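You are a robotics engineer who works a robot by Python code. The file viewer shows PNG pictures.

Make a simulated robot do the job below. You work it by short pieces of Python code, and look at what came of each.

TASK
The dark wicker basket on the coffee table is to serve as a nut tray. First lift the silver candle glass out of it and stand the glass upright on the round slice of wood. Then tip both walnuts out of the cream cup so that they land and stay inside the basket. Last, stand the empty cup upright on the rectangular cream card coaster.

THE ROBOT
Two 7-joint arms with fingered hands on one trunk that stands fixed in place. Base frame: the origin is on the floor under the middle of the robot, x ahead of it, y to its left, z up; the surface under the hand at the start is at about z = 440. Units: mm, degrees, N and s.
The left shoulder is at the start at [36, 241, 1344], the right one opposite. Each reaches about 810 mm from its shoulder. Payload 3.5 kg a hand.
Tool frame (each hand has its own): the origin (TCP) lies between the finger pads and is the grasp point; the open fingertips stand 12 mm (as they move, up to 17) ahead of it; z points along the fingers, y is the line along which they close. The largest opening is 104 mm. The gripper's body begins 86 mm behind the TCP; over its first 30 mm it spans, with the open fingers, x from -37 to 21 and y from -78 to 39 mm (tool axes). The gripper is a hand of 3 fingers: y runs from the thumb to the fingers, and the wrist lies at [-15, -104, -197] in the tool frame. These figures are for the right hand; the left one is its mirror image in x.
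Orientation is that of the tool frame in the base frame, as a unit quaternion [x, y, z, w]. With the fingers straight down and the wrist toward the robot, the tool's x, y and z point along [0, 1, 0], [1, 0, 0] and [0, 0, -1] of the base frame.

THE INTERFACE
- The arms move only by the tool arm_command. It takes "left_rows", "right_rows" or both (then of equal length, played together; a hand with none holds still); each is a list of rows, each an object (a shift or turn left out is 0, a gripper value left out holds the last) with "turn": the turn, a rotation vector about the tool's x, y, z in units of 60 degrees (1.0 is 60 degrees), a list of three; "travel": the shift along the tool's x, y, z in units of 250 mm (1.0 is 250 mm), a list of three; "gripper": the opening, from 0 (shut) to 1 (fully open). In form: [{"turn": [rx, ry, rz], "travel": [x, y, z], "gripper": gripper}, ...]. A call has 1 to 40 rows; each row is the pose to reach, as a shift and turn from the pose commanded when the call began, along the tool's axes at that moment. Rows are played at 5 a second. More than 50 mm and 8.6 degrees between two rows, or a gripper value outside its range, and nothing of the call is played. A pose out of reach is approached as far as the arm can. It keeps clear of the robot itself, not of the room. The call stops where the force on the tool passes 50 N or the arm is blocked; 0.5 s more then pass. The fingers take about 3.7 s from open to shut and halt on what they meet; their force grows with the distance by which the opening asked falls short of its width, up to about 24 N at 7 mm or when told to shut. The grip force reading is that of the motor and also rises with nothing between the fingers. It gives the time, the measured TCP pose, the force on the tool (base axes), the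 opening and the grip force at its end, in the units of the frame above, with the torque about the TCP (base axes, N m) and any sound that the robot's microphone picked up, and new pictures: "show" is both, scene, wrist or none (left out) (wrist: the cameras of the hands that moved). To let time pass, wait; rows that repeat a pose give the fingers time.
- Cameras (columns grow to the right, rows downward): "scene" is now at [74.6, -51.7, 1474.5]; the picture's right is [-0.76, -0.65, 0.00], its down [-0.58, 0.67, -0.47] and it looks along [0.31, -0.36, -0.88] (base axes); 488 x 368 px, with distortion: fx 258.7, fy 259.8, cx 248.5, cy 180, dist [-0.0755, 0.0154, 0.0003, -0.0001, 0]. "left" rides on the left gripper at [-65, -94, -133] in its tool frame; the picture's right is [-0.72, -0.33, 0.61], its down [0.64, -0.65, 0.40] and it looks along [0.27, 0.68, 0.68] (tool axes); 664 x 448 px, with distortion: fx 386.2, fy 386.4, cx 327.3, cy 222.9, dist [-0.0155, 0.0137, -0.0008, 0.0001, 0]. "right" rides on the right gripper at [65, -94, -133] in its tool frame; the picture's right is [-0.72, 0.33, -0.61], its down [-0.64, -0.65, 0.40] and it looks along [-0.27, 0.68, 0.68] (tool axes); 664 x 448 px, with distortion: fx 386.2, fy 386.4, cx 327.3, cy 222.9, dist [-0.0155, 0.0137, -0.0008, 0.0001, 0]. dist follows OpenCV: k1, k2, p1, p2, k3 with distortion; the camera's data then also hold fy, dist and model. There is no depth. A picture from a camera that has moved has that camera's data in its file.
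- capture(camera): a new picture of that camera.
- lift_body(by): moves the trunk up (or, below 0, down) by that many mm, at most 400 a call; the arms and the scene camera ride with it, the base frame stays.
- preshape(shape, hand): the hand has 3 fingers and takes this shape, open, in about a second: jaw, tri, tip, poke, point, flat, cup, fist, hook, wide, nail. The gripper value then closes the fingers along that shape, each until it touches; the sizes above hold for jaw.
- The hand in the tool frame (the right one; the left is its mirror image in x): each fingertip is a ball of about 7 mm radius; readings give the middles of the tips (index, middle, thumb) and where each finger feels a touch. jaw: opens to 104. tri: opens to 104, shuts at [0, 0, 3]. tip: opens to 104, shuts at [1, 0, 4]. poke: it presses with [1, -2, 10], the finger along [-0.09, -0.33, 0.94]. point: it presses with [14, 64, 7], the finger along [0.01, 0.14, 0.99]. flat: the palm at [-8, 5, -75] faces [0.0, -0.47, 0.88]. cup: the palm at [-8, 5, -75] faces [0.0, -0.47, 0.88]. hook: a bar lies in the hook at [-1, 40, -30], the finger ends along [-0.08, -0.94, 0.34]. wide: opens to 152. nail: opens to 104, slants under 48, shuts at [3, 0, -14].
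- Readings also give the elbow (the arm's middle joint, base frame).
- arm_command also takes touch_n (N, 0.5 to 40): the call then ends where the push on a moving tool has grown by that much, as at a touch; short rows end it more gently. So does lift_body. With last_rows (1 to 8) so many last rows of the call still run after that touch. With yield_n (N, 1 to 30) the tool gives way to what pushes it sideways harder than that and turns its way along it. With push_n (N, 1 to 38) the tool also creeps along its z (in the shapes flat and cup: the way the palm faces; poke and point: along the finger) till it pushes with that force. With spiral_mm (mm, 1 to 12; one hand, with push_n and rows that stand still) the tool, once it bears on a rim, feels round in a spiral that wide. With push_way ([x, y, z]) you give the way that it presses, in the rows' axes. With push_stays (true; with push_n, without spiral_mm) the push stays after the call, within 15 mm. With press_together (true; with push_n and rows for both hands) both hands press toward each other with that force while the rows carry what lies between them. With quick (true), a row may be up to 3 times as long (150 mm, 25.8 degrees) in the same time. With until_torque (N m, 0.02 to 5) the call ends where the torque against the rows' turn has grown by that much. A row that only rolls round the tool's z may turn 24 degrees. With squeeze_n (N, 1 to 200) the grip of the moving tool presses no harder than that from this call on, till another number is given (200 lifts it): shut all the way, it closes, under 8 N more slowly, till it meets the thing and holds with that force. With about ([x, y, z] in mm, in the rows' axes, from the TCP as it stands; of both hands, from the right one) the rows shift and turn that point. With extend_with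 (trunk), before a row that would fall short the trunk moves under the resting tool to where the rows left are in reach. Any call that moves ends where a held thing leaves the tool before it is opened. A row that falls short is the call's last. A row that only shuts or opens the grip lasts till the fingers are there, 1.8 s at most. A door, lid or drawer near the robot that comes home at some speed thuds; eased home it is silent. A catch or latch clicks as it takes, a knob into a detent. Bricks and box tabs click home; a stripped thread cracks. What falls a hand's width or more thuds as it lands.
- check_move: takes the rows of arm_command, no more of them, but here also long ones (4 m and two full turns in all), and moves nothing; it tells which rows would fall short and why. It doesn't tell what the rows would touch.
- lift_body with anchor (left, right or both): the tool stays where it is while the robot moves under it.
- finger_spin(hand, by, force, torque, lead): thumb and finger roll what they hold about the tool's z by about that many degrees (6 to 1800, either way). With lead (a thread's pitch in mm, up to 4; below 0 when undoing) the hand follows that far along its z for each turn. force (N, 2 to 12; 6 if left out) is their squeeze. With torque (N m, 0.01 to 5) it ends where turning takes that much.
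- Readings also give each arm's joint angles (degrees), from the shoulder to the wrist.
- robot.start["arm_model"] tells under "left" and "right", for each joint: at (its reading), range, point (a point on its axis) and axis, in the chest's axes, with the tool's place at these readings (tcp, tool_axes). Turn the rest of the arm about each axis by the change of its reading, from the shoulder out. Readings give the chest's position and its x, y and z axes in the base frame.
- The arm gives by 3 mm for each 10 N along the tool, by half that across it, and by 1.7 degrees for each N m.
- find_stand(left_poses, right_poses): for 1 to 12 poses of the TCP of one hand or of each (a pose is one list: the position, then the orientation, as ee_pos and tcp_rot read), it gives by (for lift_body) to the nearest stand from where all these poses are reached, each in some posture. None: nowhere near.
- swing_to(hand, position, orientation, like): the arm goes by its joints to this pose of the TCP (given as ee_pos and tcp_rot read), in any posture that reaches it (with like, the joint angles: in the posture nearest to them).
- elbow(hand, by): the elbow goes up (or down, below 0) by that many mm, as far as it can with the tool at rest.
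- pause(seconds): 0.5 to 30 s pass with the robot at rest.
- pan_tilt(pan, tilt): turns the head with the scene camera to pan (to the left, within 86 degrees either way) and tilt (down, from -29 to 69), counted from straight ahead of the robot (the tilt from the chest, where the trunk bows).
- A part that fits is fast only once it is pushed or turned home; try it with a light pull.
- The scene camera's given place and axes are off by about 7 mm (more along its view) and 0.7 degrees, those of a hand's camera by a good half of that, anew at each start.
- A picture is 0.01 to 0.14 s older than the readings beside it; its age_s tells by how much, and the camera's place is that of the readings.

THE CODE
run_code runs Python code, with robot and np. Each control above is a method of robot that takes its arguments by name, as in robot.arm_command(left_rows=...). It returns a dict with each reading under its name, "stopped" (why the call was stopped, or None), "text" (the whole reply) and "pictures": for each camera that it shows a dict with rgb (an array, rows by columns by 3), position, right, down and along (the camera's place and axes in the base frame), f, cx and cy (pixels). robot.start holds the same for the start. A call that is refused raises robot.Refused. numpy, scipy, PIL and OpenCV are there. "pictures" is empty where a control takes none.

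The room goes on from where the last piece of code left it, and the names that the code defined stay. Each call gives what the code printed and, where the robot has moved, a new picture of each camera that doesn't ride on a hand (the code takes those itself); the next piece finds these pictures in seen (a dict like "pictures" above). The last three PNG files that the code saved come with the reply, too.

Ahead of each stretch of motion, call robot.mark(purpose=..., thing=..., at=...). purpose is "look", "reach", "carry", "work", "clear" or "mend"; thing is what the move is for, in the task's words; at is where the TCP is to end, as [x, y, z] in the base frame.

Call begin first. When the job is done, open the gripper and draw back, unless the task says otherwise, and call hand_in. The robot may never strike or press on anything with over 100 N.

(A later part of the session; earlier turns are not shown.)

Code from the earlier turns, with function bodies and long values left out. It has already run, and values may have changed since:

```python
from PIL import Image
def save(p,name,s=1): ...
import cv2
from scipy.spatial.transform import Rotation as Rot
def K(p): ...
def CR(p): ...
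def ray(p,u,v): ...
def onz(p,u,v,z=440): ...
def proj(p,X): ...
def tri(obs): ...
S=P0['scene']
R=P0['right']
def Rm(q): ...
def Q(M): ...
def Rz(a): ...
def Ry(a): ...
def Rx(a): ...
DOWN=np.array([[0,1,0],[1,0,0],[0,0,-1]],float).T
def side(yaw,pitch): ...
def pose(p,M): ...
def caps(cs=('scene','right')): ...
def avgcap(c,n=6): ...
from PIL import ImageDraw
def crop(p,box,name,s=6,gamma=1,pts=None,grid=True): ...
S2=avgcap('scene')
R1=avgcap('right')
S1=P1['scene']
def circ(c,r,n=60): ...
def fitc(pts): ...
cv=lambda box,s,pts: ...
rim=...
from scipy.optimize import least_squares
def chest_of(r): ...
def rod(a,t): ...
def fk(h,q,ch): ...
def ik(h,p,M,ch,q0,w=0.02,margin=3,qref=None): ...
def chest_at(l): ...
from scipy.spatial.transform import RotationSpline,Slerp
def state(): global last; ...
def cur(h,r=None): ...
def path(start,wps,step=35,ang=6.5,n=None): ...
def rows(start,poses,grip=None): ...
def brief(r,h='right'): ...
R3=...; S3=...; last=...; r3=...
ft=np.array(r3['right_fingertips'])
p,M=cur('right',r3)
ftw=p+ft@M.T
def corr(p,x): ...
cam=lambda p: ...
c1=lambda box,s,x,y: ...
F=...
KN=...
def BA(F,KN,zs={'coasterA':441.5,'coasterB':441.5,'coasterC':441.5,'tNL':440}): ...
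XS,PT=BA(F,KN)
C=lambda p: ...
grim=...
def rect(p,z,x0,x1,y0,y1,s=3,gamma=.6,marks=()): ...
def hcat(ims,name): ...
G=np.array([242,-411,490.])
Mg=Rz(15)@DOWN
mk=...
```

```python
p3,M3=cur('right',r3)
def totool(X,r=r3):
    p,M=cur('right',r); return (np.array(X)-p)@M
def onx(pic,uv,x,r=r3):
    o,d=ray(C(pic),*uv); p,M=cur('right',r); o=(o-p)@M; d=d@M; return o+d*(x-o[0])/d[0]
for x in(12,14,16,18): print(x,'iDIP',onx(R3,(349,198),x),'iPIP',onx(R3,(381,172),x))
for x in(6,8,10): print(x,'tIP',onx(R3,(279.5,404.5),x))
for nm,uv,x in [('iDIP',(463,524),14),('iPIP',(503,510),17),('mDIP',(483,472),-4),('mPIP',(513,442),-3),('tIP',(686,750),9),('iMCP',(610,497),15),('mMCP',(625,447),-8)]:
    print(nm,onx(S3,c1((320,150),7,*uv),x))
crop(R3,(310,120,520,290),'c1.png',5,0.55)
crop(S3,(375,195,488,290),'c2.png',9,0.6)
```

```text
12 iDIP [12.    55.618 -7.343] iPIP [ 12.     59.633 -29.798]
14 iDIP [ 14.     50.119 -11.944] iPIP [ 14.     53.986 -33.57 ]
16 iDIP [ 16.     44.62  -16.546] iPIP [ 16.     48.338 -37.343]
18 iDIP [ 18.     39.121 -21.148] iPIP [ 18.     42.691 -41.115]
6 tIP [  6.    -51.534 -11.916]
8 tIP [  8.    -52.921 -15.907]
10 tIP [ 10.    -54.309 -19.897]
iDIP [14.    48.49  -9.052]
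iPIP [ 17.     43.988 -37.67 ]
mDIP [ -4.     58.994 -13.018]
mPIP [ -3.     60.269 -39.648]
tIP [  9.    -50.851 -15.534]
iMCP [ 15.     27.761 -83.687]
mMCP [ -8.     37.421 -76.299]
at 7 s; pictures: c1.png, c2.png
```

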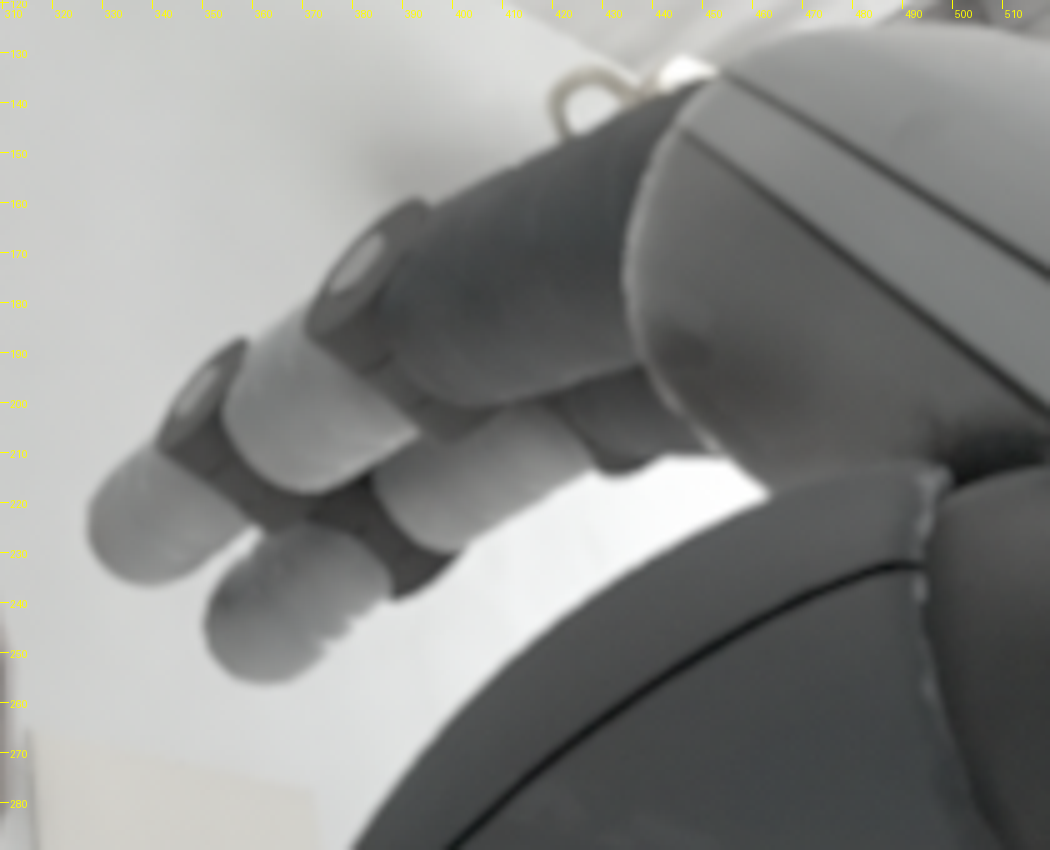

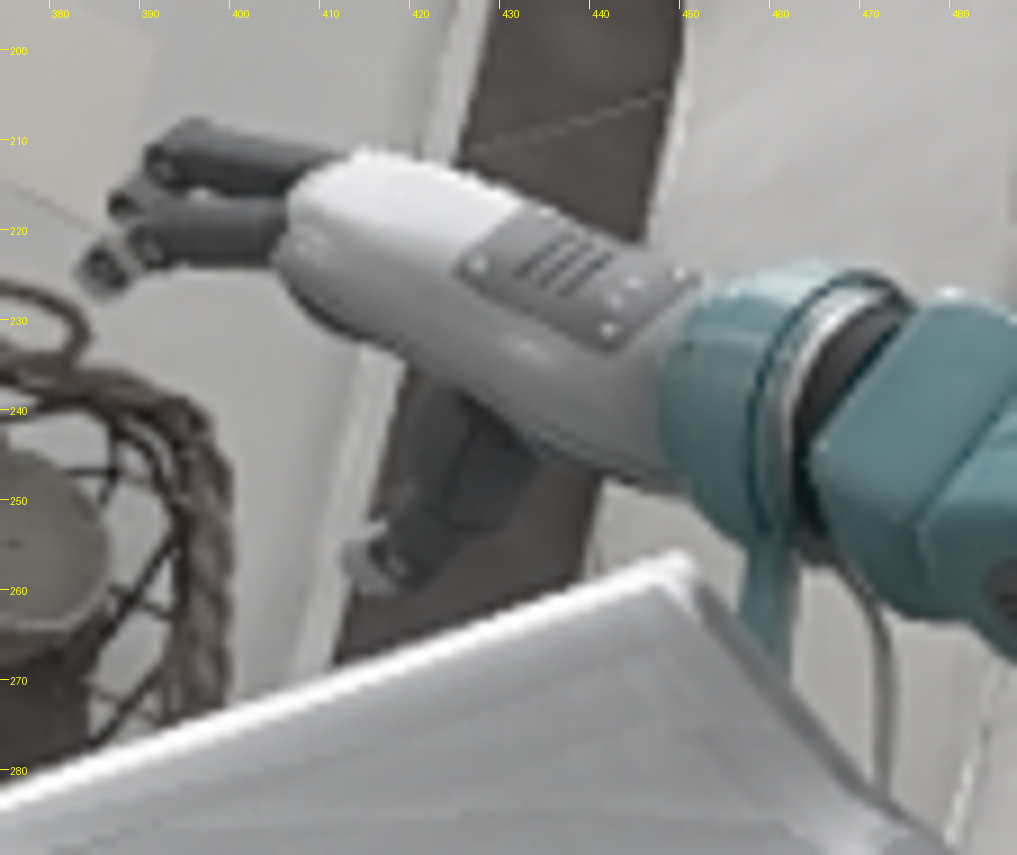

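```python
def handpts(w):
    h=w/2+7.2; k=(w-83)/2
    ch={'i':[((6,h,4),7),((7,h+1,-11),7.5),((9,48+.55*k,-37),8.5),((10,25,-83),12)],
        'm':[((-11,h,4),7),((-12,57+.8*k,-13),7.5),((-14,61+.5*k,-40),8.5),((-16,30,-80),12)],
        't':[((0,-h-.5,3.5),7.5),((0,-53-.9*k,-16),8.5),((0,-42-.5*k,-45),12),((0,-32,-80),20),((-5,-40,-115),25)],
        'p':[((-7,15,-100),26),((-10,-35,-135),33),((-15,-70,-170),42),((-15,-104,-197),48)],
        'c':[((67,-101,-140),20),((20,-90,-160),10)]}
    P=[];Rr=[];N=[]
    for n,c in ch.items():
        for (a,ra),(b,rb) in zip(c[:-1],c[1:]):
            for t in np.linspace(0,1,5): P.append(np.array(a)*(1-t)+np.array(b)*t);Rr.append(ra*(1-t)+rb*t);N.append(n)
    return np.array(P),np.array(Rr),np.array(N)
Gc=np.array([241.5,-410.7,0]); n1=np.array([.857,-.514,0]); n2=np.array([-.5,-.866,0]); ez=np.array([0,0,1.])
def bpts():
    P=[]
    for z in np.arange(446,547,4):
        e=0 if z>520 else 2.5
        a0,a1,b0,b1=-118-e,41+e,-102-e,37+e
        for a in np.arange(a0,a1,3): P+= [(a,b0,z),(a,b1,z)]
        for b in np.arange(b0,b1,3): P+= [(a0,b,z),(a1,b,z)]
    for e in (7,14):
        a0,a1,b0,b1=-118-e,41+e,-102-e,37+e;z=547-e/3
        for a in np.arange(a0,a1,3): P+= [(a,b0,z),(a,b1,z)]
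        for b in np.arange(b0,b1,3): P+= [(a0,b,z),(a1,b,z)]
    for a in (45,52,-122,-129):
        for t in np.linspace(0,np.pi,40): P.append((a,-38+40*np.cos(t),546+38*np.sin(t)**.6))
    P=np.array(P); return Gc+P[:,:1]*n1+P[:,1:2]*n2+P[:,2:]*ez
from scipy.spatial import cKDTree
BP=bpts(); BT=cKDTree(BP)
def clear(p,M,w):
    P,Rr,N=handpts(w); d=BT.query(p+P@M.T)[0]-Rr; return {n:round(float(d[N==n].min()),1) for n in 'imtpc'}
def gpose(yaw,lean,lx,d,z):
    M=Rz(yaw)@Rx(-lean)@Ry(-lx)@DOWN
    return Gc+[0,0,z]+Rz(yaw)@np.array([0,d,0])-M@np.array([0,0,4.]),M
res=[]
for yaw in(9,12,15,18,21,24,27):
  for lean in(10,15,20,25):
    for lx in(-5,0,5):
        p,M=gpose(yaw,lean,lx,5,496); c=clear(p,M,69); res.append((min(c['m'],c['t'],c['i'],c['c']-8),yaw,lean,lx,c))
for x in sorted(res,key=lambda x:-x[0])[:10]: print(x)
crop(C(S3),(315,210,415,310),'c1.png',10,0.6,pts=[(BP[BP[:,2]>541],'red')])
crop(C(R3),(0,100,400,448),'c2.png',3,0.6,pts=[(BP[BP[:,2]>541],'red')])
```

```text
(2.4, 18, 25, 5, {'i': 17.6, 'm': 2.7, 't': 2.4, 'p': 34.9, 'c': 22.3})
(2.1, 21, 25, 0, {'i': 18.4, 'm': 2.9, 't': 2.1, 'p': 40.3, 'c': 20.7})
(1.6, 24, 25, -5, {'i': 19.3, 'm': 2.9, 't': 1.6, 'p': 39.2, 'c': 20.1})
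(1.2, 18, 20, 5, {'i': 17.5, 'm': 1.2, 't': 1.5, 'p': 41.9, 'c': 23.5})
(1.0, 21, 20, 0, {'i': 18.5, 'm': 1.0, 't': 1.3, 'p': 37.2, 'c': 23.9})
(0.7, 15, 25, 5, {'i': 15.6, 'm': 0.7, 't': 4.4, 'p': 33.7, 'c': 20.3})
(0.6, 18, 25, 0, {'i': 16.3, 'm': 0.6, 't': 3.8, 'p': 39.6, 'c': 18.4})
(0.5, 24, 25, 0, {'i': 20.4, 'm': 5.2, 't': 0.5, 'p': 41.3, 'c': 23.5})
(0.4, 21, 25, -5, {'i': 17.2, 'm': 0.4, 't': 3.3, 'p': 36.9, 'c': 17.7})
(0.2, 21, 25, 5, {'i': 19.7, 'm': 4.8, 't': 0.2, 'p': 36.5, 'c': 24.9})
at 7 s; pictures: c1.png, c2.png
```

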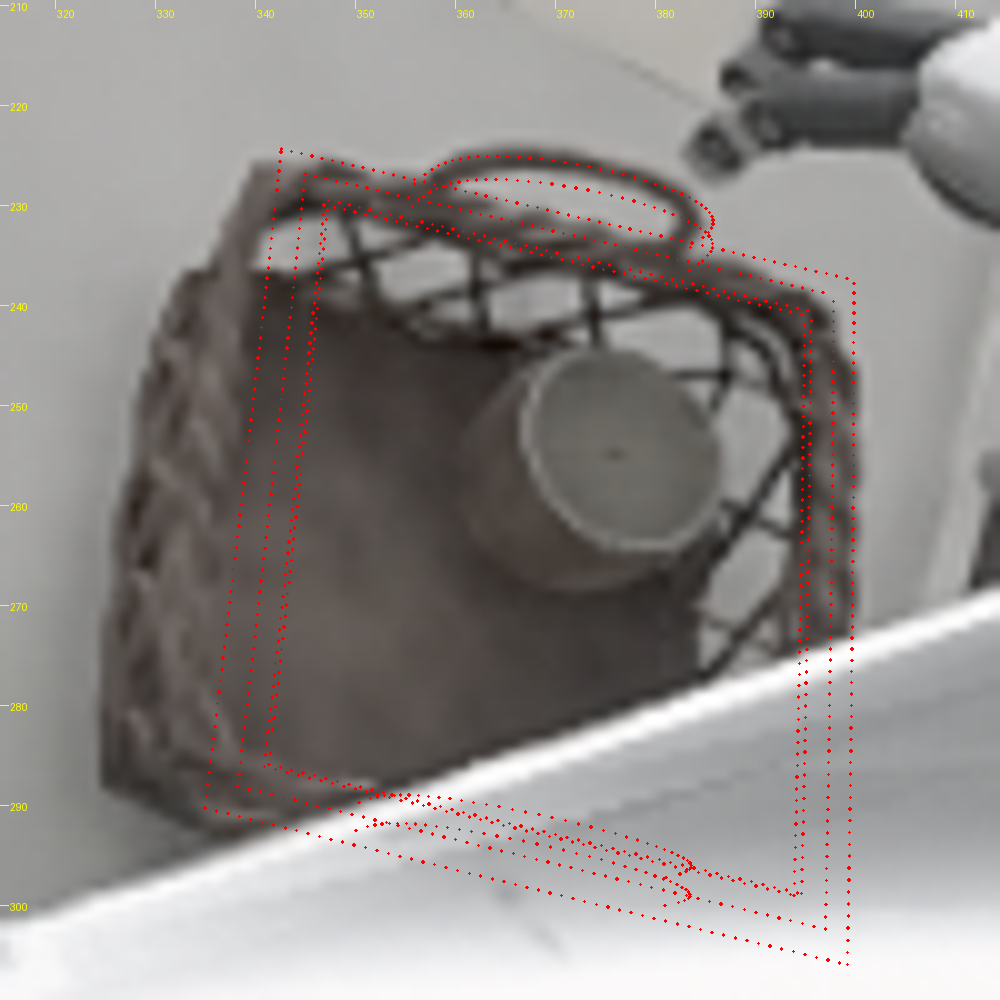

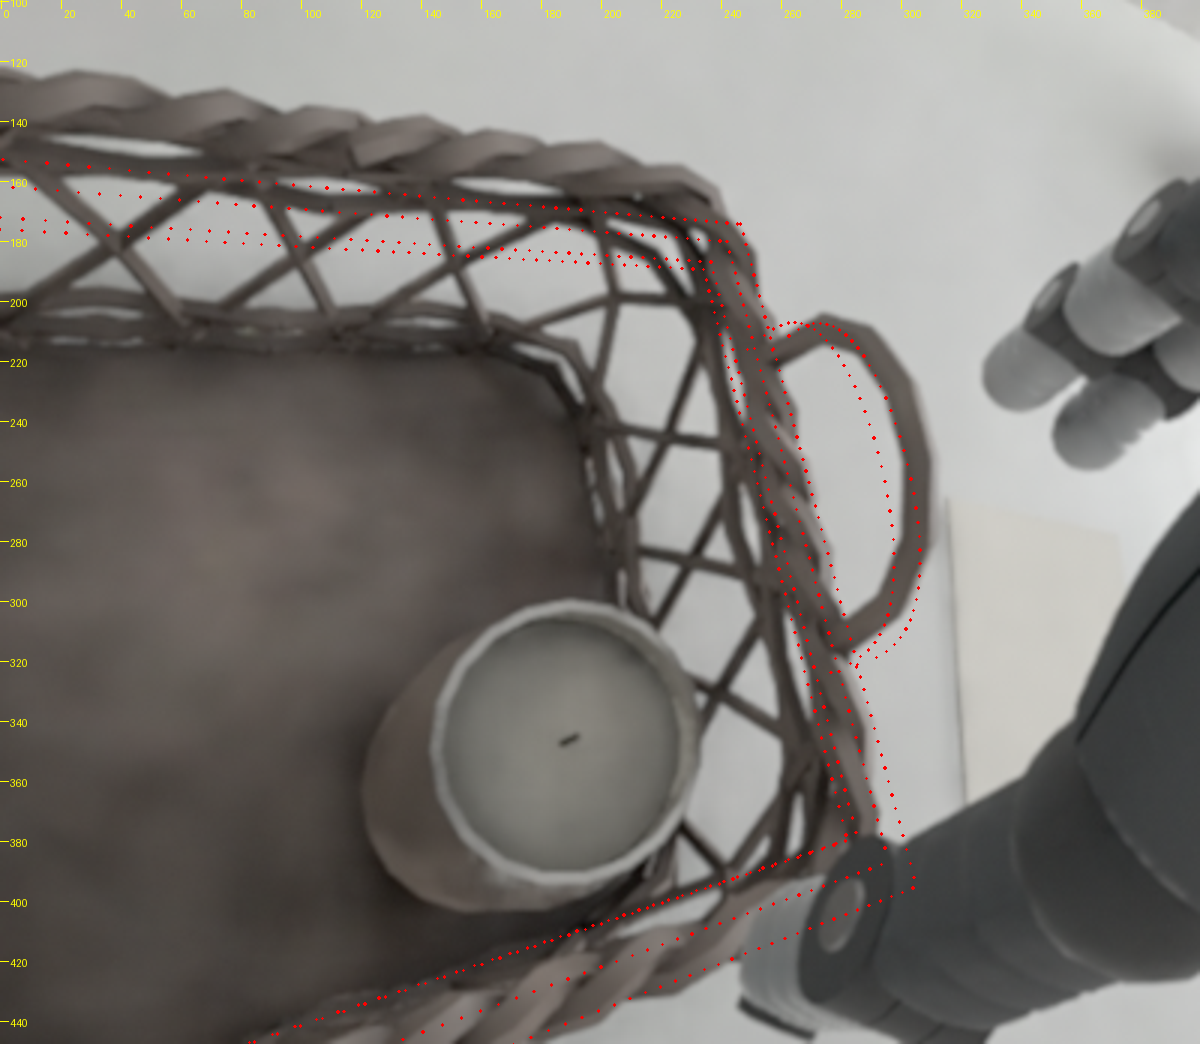

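```python
def bpts():
    P=[]
    def ring(e,z):
        a0,a1,b0,b1=-119-e,41+e,-114-e,37+e
        for a in np.arange(a0,a1,3): P.extend([(a,b0,z),(a,b1,z)])
        for b in np.arange(b0,b1,3): P.extend([(a0,b,z),(a1,b,z)])
    for z in np.arange(446,547,4): ring(0 if z>520 else 2.5,z)
    for e in (7,14): ring(e,547-e/3)
    for a in (47,54,-125,-132):
        for t in np.linspace(0,np.pi,40): P.append((a,-38+39*np.cos(t),546+38*abs(np.sin(t))**.6))
    P=np.array(P); return Gc+P[:,:1]*n1+P[:,1:2]*n2+P[:,2:]*ez
BP=bpts(); BT=cKDTree(BP)
pg,Mg=gpose(20,25,2,5,495); print(pg,clear(pg,Mg,69))
pre=pg-70*Mg[:,2]; print(pre,clear(pre,Mg,70))
sr=cur('right'); pr=path(sr,[(pre+[0,0,80],Mg)])
print(len(pr),robot.check_move(right_rows=rows(sr,pr,0.68))['text'])
q=np.array(last['right_joint angles'])
for l,p,M in [(-220,pre+[0,0,80],Mg),(-260,pre+[0,0,40],Mg),(-300,pre,Mg),(-300,pg,Mg),(-300,pg+[-10,30,150],Mg),(-300,[380,-570,655],Rz(-20)@Mg),(-300,[505,-720,655],Rz(-40)@Mg),(-439,[505,-720,505],Rz(-40)@Mg)]:
    q,e=ik('right',np.array(p),M,chest_at(l),q); print(l,q.round(),round(e,1),fk('right',q,chest_at(l))[2][3].round(),clear(np.array(p),M,70))
print('armchair',onz(C(S1),343,27,450),onz(C(S1),372,128,450),onz(C(S1),318,62,0),onz(C(S1),358,187,0),onz(C(S3),458,132,0),onz(C(S3),453,205,0))
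```

```text
[ 239.081 -404.462  498.623] {'i': 18.2, 'm': 3.4, 't': 2.1, 'p': 39.7, 'c': 18.7}
[ 226.673 -377.515  562.026] {'i': 40.9, 'm': 32.3, 't': 18.6, 'p': 73.7, 'c': 74.0}
6 every row is in reach
right fingertips at the last pose, as now bent (base frame): [[271.0, -357.0, 638.0], [277.0, -371.0, 645.0], [182.0, -396.0, 638.0]]
-220 [-51.  23.  11. 126.  -3. -22.  -4.] 0.0 [-140. -363.  969.] {'i': 68.9, 'm': 66.1, 't': 87.0, 'p': 144.0, 'c': 144.5}
-260 [-51.  22.  12. 126.  -3. -20.  -4.] 0.0 [-136. -359.  935.] {'i': 47.8, 'm': 38.8, 't': 49.1, 'p': 108.6, 'c': 107.9}
-300 [-51.  21.  12. 126.  -4. -18.  -4.] 0.0 [-132. -355.  901.] {'i': 40.9, 'm': 32.3, 't': 18.6, 'p': 73.7, 'c': 74.0}
-300 [-41.  24.   9. 109.  -3. -11.  -3.] 0.0 [-100. -365.  863.] {'i': 17.9, 'm': 3.1, 't': 1.7, 'p': 39.7, 'c': 18.7}
-300 [-63.  24.  21. 141.   3. -22.  -3.] 10.7 [-148. -372.  956.] {'i': 73.9, 'm': 71.7, 't': 91.4, 'p': 150.4, 'c': 150.2}
-300 [-34.  52.  30. 114.  26. -42.  10.] 0.0 [  -2. -489.  907.] {'i': 194.4, 'm': 207.9, 't': 151.6, 'p': 193.5, 'c': 153.1}
-300 [ 29.  51.   7.  61.  26. -47.  -7.] 0.0 [ 184. -476.  863.] {'i': 374.9, 'm': 392.1, 't': 310.8, 'p': 298.1, 'c': 251.0}
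-439 [ 23.  52.  12.  68.  27. -47.  -5.] 0.0 [ 181. -481.  718.] {'i': 333.8, 'm': 347.2, 't': 264.7, 'p': 206.5, 'c': 190.3}
armchair [  640.787 -1389.867   450.   ] [ 204.075 -858.611  450.   ] [  831.314 -1619.297     0.   ] [ 102.922 -892.062   -0.   ] [  843.703 -1608.454     0.   ] [  410.298 -1231.006     0.   ]
at 7 s; pictures: scene
```

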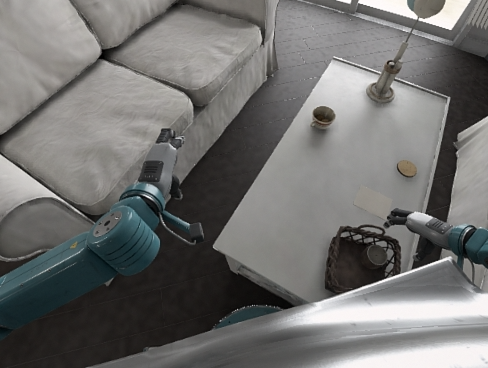

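```python
def move(wps,grip=None,step=35,ang=6.5,check=True,extra=0,**kw):
    global last
    sr=cur('right'); pr=path(sr,wps,step,ang); pr=pr+[pr[-1]]*extra; rr=rows(sr,pr,grip)
    if check:
        c=robot.check_move(right_rows=rr)['text']
        if 'fall short' in c: print('NOT MOVED',c); return None
    last=robot.arm_command(right_rows=rr,**kw); brief(last); return last
wps=[(pre+[0,0,45],Slerp([0,1],Rot.from_matrix([cur('right')[1],Mg]))(0.8).as_matrix()),(pre,Mg)]
cl=[min(clear(p,M,80).values()) for p,M in path(cur('right'),wps,25)]; print(cl)
if min(cl)>10:
    robot.mark(purpose="reach",thing="silver candle glass",at=pg.tolist())
    move(wps,0.68,25)
    R4=avgcap('right'); S4=avgcap('scene'); r4=last
    crop(C(R4),(0,0,664,448),'r.png',2,0.6,pts=[(circ([241.5,-410.7,513],29.7),'red')]); crop(C(S4),(310,200,440,310),'s.png',8,0.6)
```

```text
[45.4, 44.0, 42.4, 38.9, 31.3, 21.4, 15.1]
t 9.0 stopped None
   right_ee_pos: [225.8, -376.8, 562.7]
   right_tcp_rot: [0.556, 0.803, -0.111, 0.184]
   right_contact_force: [0.7, 0.0, -0.5]
   right_ft_torque: [0.04, 0.0, -0.01]
   right_grip_width: 70.2
   right_finger_force: 0.0
   right_shape: jaw
   right_fingertips: [[5.7, 41.3, 4.4], [-11.3, 41.6, 4.7], [-0.6, -42.8, 3.2]]
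   right_joint angles: [-40.6, 19.1, 6.0, 106.8, -5.7, -12.0, -6.0]
   right_elbow: [-112.5, -340.2, 923.3]
   right joints allow a turn about the tool's z of: [20.0, -280.0]
   trunk travel left (down, up): [-219.0, 535.0]
   chest position: [72.0, -0.9, 1124.8]
   chest axes: [[0.9795, 0.0, -0.2013], [0.0, 1.0, 0.0], [0.2013, 0.0, 0.9795]]
at 9 s; pictures: scene, r.png, s.png
```

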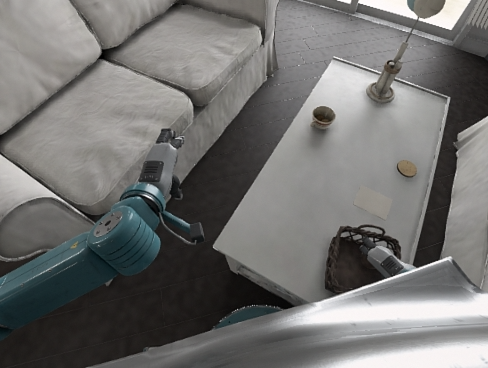

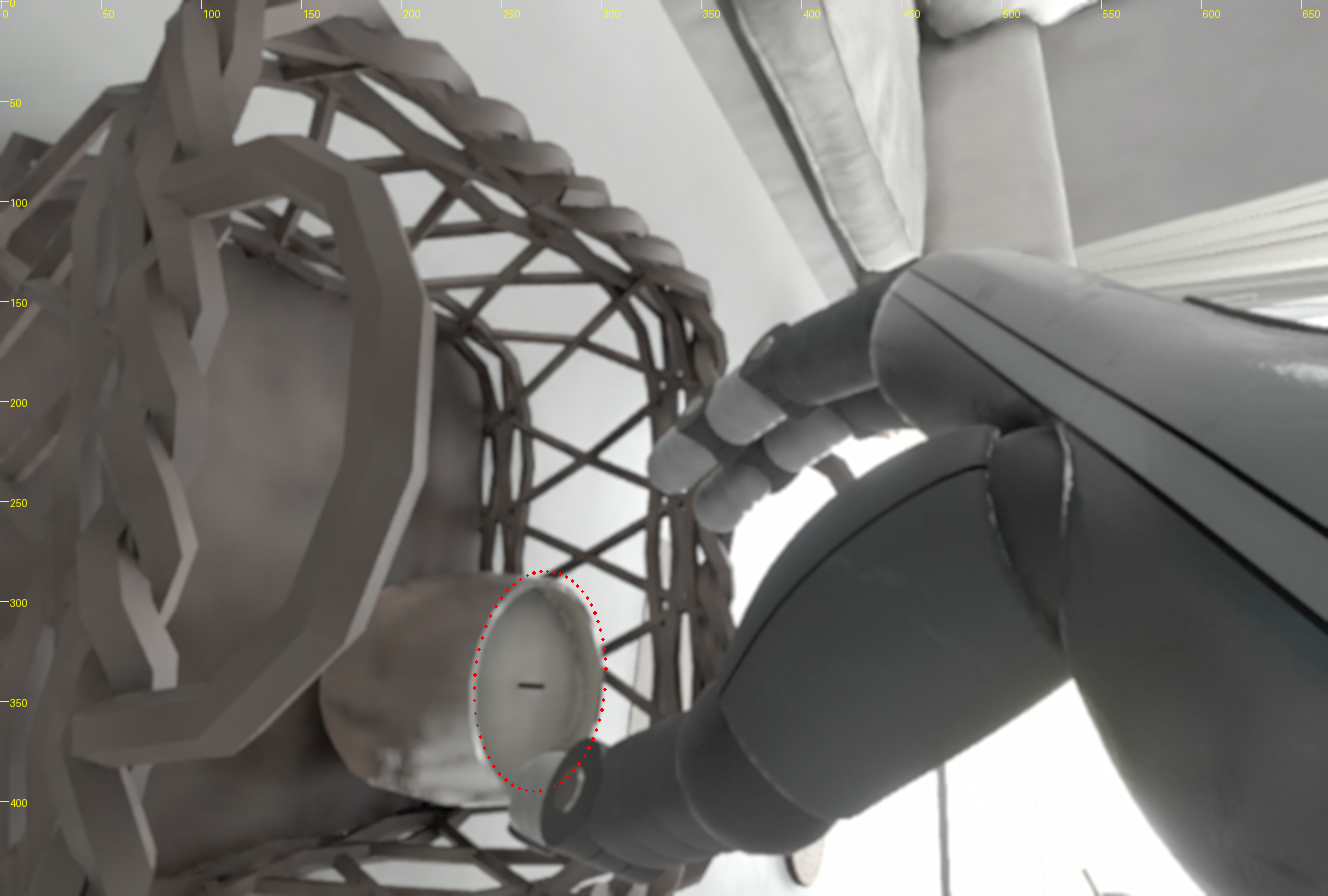

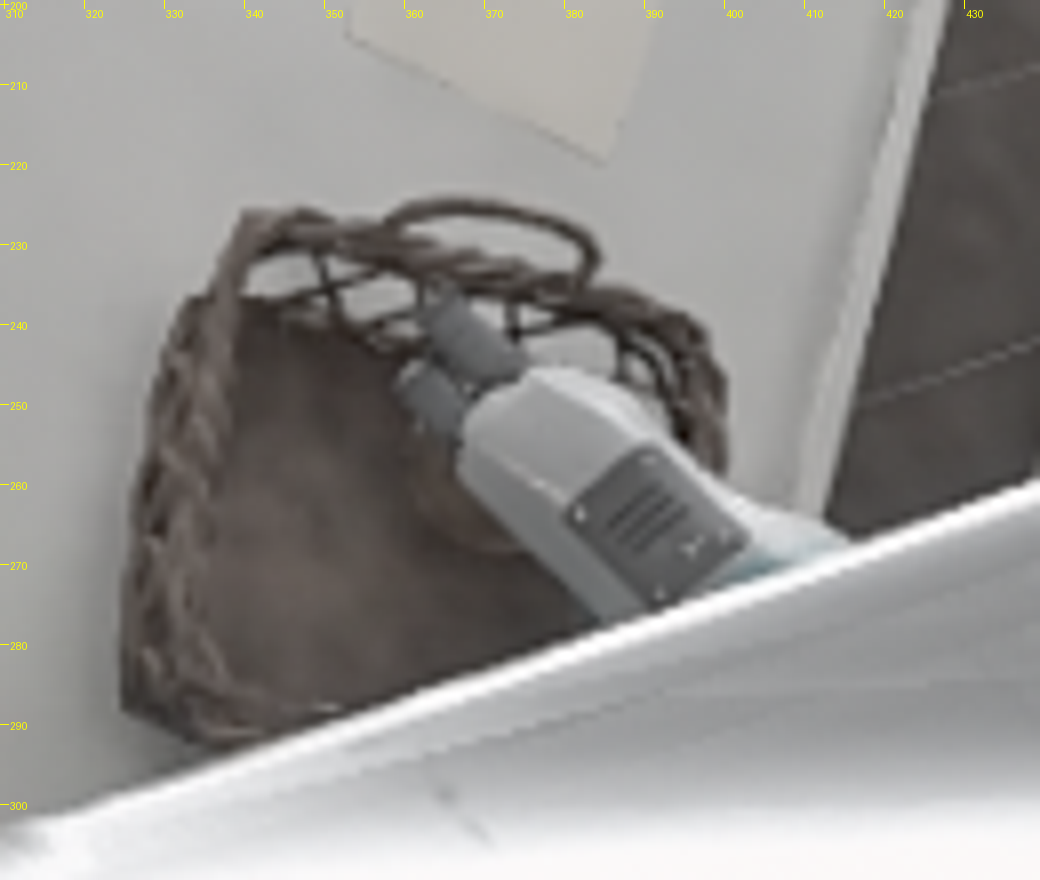

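```python
F['wick'].append((R4,265,342.4))
F['x2'].append((R4,291.5,229)); F['x3'].append((R4,291,278)); F['x1'].append((R4,287.5,170))
F['wt']=[(R3,192.3,344.8),(R4,271.3,342.8)]
p,M=cur('right',r4); ft4=p+np.array(r4['right_fingertips'])@M.T
KN+= [(R4,(335.5,233),ft4[0]),(R4,(358.5,253),ft4[1])]
XS,PT=BA(F,KN)
rim4=[(234,340),(237,318),(245,300),(256,290),(270,286),(284,292),(295,306),(301,328),(301,350),(236,366),(243,384)]
def fitcircle3(obs,x0):
    def f(v): return np.concatenate([[np.linalg.norm(onz(p,*uv,v[2])[:2]-v[:2])-v[3] for uv in pts] for p,pts in obs])
    s=least_squares(f,x0); return s.x,np.abs(s.fun).max()
print(fitcircle3([(C(R3),grim),(C(R4),rim4)],[242,-411,512,30]))
for uv in [(140,68),(185,85),(212,145),(212,235),(180,315),(115,375)]: print(uv,onz(C(R4),*uv,580),onz(C(R4),*uv,588))
for uv in [(90,95),(45,365)]: print(uv,onz(C(R4),*uv,545))
print('cam now',C(R4)['position'],'cam at grasp',pg+Mg@[65,-94,-133])
crop(C(R4),(0,0,400,448),'r.png',3,0.6,pts=[(BP[BP[:,2]>541],'red')])
```

```text
cams [-6.121  3.233 -8.529 -0.108 -0.32   0.505] [-0.896 -2.555  1.044 -0.378  0.021  0.352] dz 2.9376218818038784 rms 0.7922723330354661 max 3.713770472895874
coasterA [ 430.6 -450.6  444.4]
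coasterB [ 491.5 -515.2  444.6]
coasterC [ 407.7 -598.3  444.5]
wick [ 241.3 -411.8  507.2]
x1 [ 335.8 -330.2  493.4]
x2 [ 320.3 -371.3  492.3]
x3 [ 302.1 -401.6  492.1]
x4 [ 282.1 -429.5  496.3]
h1 [ 323.9 -373.   572.9]
cor [ 345.2 -328.8  545.3]
tFR [  778.  -1122.1   467.8]
tFL [1223.3 -751.2  430.7]
tNL [417.7  46.7 442.9]
wt [ 241.  -412.1  512. ]
(array([ 241.306, -410.776,  512.078,   30.421]), np.float64(1.2417972262771357))
(140, 68) [ 160.192 -281.864  580.   ] [ 152.992 -284.223  588.   ]
(185, 85) [ 171.733 -286.071  580.   ] [ 163.265 -287.968  588.   ]
(212, 145) [ 173.853 -301.622  580.   ] [ 165.153 -301.81   588.   ]
(212, 235) [ 163.076 -322.85   580.   ] [ 155.559 -320.706  588.   ]
(180, 315) [ 145.97  -335.376  580.   ] [ 140.332 -331.856  588.   ]
(115, 375) [ 128.474 -337.372  580.   ] [ 124.759 -333.632  588.   ]
(90, 95) [ 170.995 -278.833  545.   ]
(45, 365) [ 131.798 -340.311  545.   ]
cam now [  94.661 -303.335  652.813] cam at grasp [ 107.555 -331.339  588.645]
at 9 s; pictures: r.png
```

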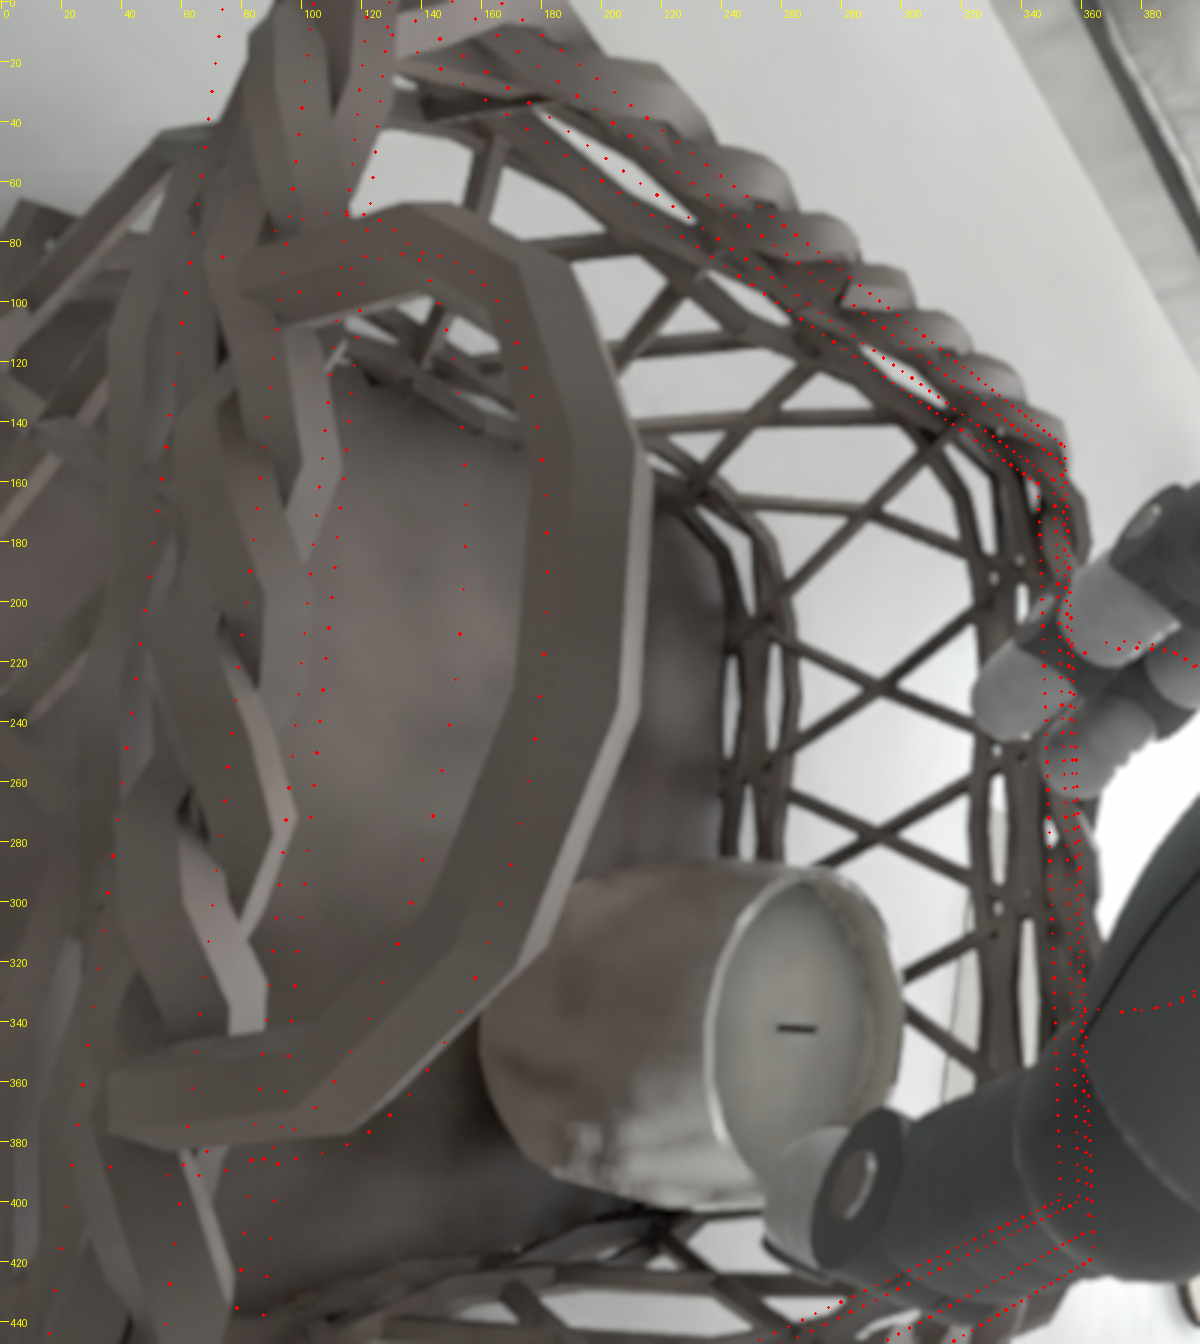

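```python
pg=pg+np.array([0.2,-0.3,0])
move([(pg,Mg)],None,15,touch_n=3)
R5=avgcap('right',3); r5=last
crop(C(R5),(0,0,664,448),'r.png',2,0.6,pts=[(circ([241.3,-411,512],30.2),'red')])
```

```text
t 12.3 stopped None
   right_ee_pos: [240.2, -406.4, 498.8]
   right_tcp_rot: [0.556, 0.802, -0.108, 0.189]
   right_contact_force: [0.2, 0.5, -0.6]
   right_ft_torque: [-0.03, -0.03, -0.01]
   right_grip_width: 70.2
   right_finger_force: 0.0
   right_shape: jaw
   right_fingertips: [[5.7, 41.3, 4.4], [-11.3, 41.6, 4.7], [-0.6, -42.8, 3.2]]
   right_joint angles: [-29.4, 20.5, 3.5, 86.1, -5.3, -1.5, -5.8]
   right_elbow: [-74.3, -350.1, 887.3]
   right joints allow a turn about the tool's z of: [30.0, -50.0]
   trunk travel left (down, up): [-219.0, 535.0]
   chest position: [72.0, -0.9, 1124.8]
   chest axes: [[0.9795, 0.0, -0.2014], [0.0, 1.0, 0.0], [0.2014, 0.0, 0.9795]]
at 12 s; pictures: scene, r.png
```

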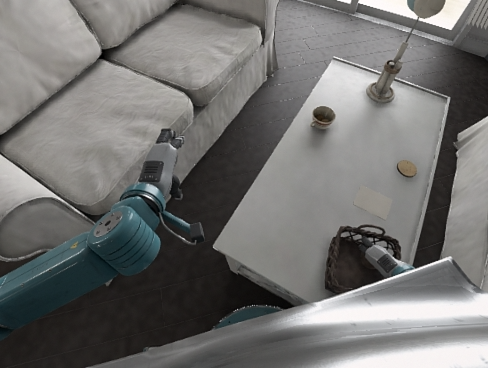

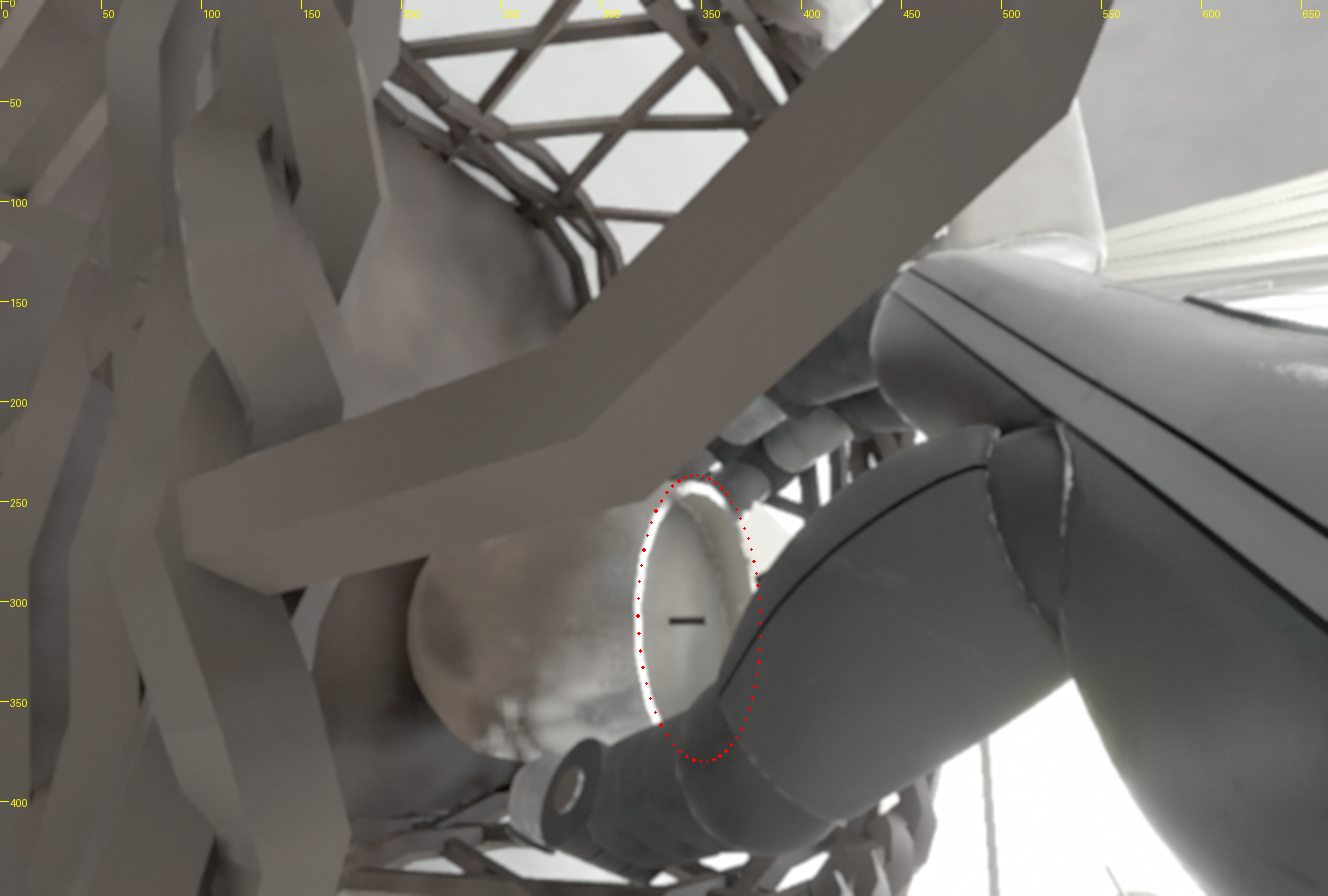

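```python
last=robot.arm_command(right_rows=[{'gripper':0.0}],squeeze_n=15); brief(last)
R6=avgcap('right',3); r6=last
crop(C(R6),(0,0,664,448),'r.png',2,0.6,pts=[(circ([241.3,-411,512],30.2),'red')])
```

```text
t 13.7 stopped None
   right_ee_pos: [240.2, -406.6, 498.5]
   right_tcp_rot: [0.557, 0.802, -0.108, 0.189]
   right_contact_force: [-0.6, 0.6, -0.7]
   right_mean force: [0.09, 0.45, -0.03]
   right_ft_torque: [-0.01, 0.04, -0.01]
   right_grip_width: 55.1
   right_finger_force: 15.0
   right_shape: jaw
   right_fingertips: [[6.3, 32.7, 4.6], [-10.5, 34.0, 3.5], [0.9, -37.1, 2.9]]
   right_touch: [[4.4, 29.0, 4.7], [-11.7, 30.9, 4.4], [-0.2, -32.3, 3.7]]
   right_joint angles: [-29.3, 20.5, 3.5, 86.0, -5.3, -1.5, -5.8]
   right_elbow: [-74.3, -350.1, 887.3]
   right joints allow a turn about the tool's z of: [30.0, -50.0]
   trunk travel left (down, up): [-219.0, 535.0]
   chest position: [72.0, -1.0, 1124.8]
   chest axes: [[0.9795, 0.0, -0.2014], [0.0, 1.0, 0.0001], [0.2014, 0.0, 0.9795]]
at 14 s; pictures: scene, r.png
```

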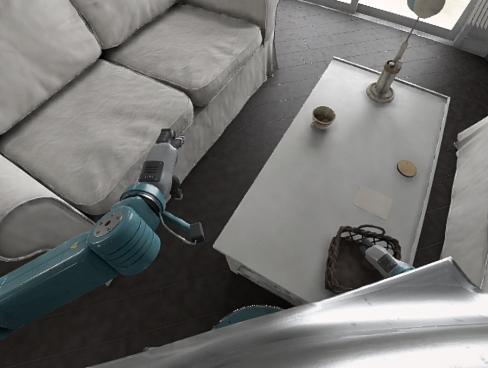

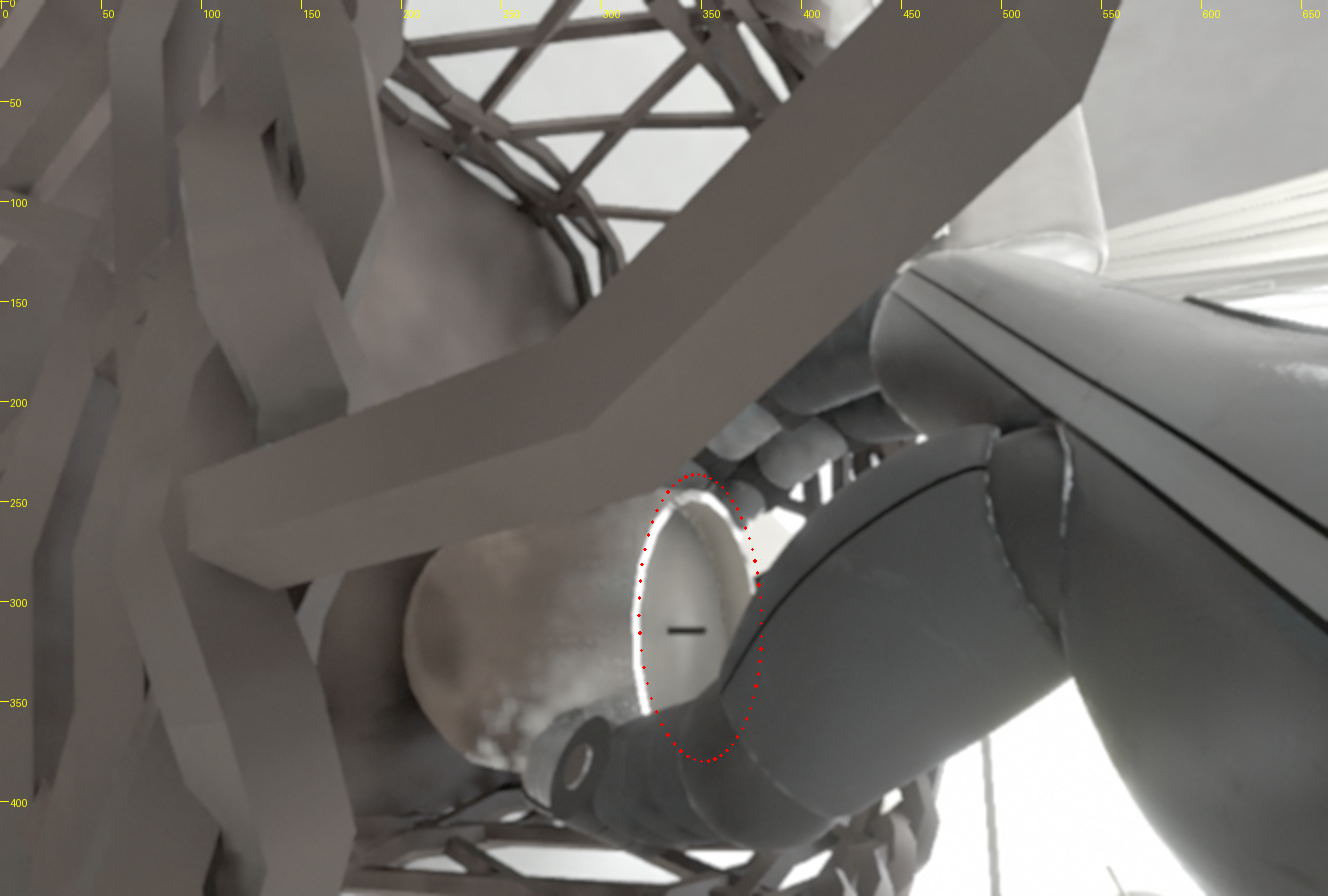

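```python
wr=[(398,162.5),(403,159.6),(409,160.3),(414,164),(416.6,169.5),(414.8,174),(409,175.2),(402.5,173.3),(398,168.5)]
for z in (448,452): print(z,fitc([onz(C(S3),*q,z) for q in wr]),fitc([onz(C(R1),*q,z) for q in cv((280,300),5,[(857,425),(865,480),(895,550),(930,592),(965,602),(1000,585),(1019,530),(1018,470),(1003,410),(980,365)])]))
robot.mark(purpose="carry",thing="silver candle glass",at=[506,-717,503])
p,M=cur('right')
move([(p+[-3,9,30],M),(p+[0,10,160],M)],None,28)
R7=avgcap('right',3); r7=last
Gt=totool([240.0,-411.3,512],r6); Gax=cur('right',r6)[1].T@ez
def heldcirc(r,ct,ax,rad,dz=0):
    p,M=cur('right',r); a=np.cross(ax,[0,1,0]);a/=np.linalg.norm(a);b=np.cross(ax,a);t=np.linspace(0,2*np.pi,60,endpoint=False)[:,None]
    return p+(ct+ax*dz+rad*(np.cos(t)*a+np.sin(t)*b))@M.T
crop(C(R7),(0,0,664,448),'r.png',2,0.6,pts=[(heldcirc(r7,Gt,Gax,30.2),'red')])
```

```text
448 (array([ 508.768, -721.652]), np.float64(36.487584653843015)) (array([ 510.164, -725.305]), np.float64(36.91665491788038))
452 (array([ 507.08 , -718.146]), np.float64(36.307659470547705)) (array([ 506.937, -720.158]), np.float64(36.474762043090855))
t 15.6 stopped None
   right_ee_pos: [241.8, -395.3, 659.1]
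   right_tcp_rot: [0.557, 0.802, -0.108, 0.188]
   right_contact_force: [0.5, 0.6, -1.7]
   right_ft_torque: [-0.01, 0.0, -0.02]
   right_grip_width: 54.4
   right_finger_force: 15.2
   right_shape: jaw
   right_fingertips: [[6.3, 32.7, 4.6], [-10.5, 34.0, 3.5], [0.9, -37.1, 2.9]]
   right_touch: [[3.8, 28.9, 4.8], [-11.3, 30.5, 4.0], [0.2, -32.6, 3.4]]
   right_joint angles: [-51.6, 27.7, 13.9, 127.4, 0.9, -23.7, -1.8]
   right_elbow: [-132.0, -387.6, 976.7]
   right joints allow a turn about the tool's z of: [30.0, -120.0]
   trunk travel left (down, up): [-219.0, 535.0]
   chest position: [72.1, -1.0, 1124.8]
   chest axes: [[0.9795, 0.0, -0.2015], [0.0, 1.0, 0.0001], [0.2015, -0.0001, 0.9795]]
at 16 s; pictures: scene, r.png
```

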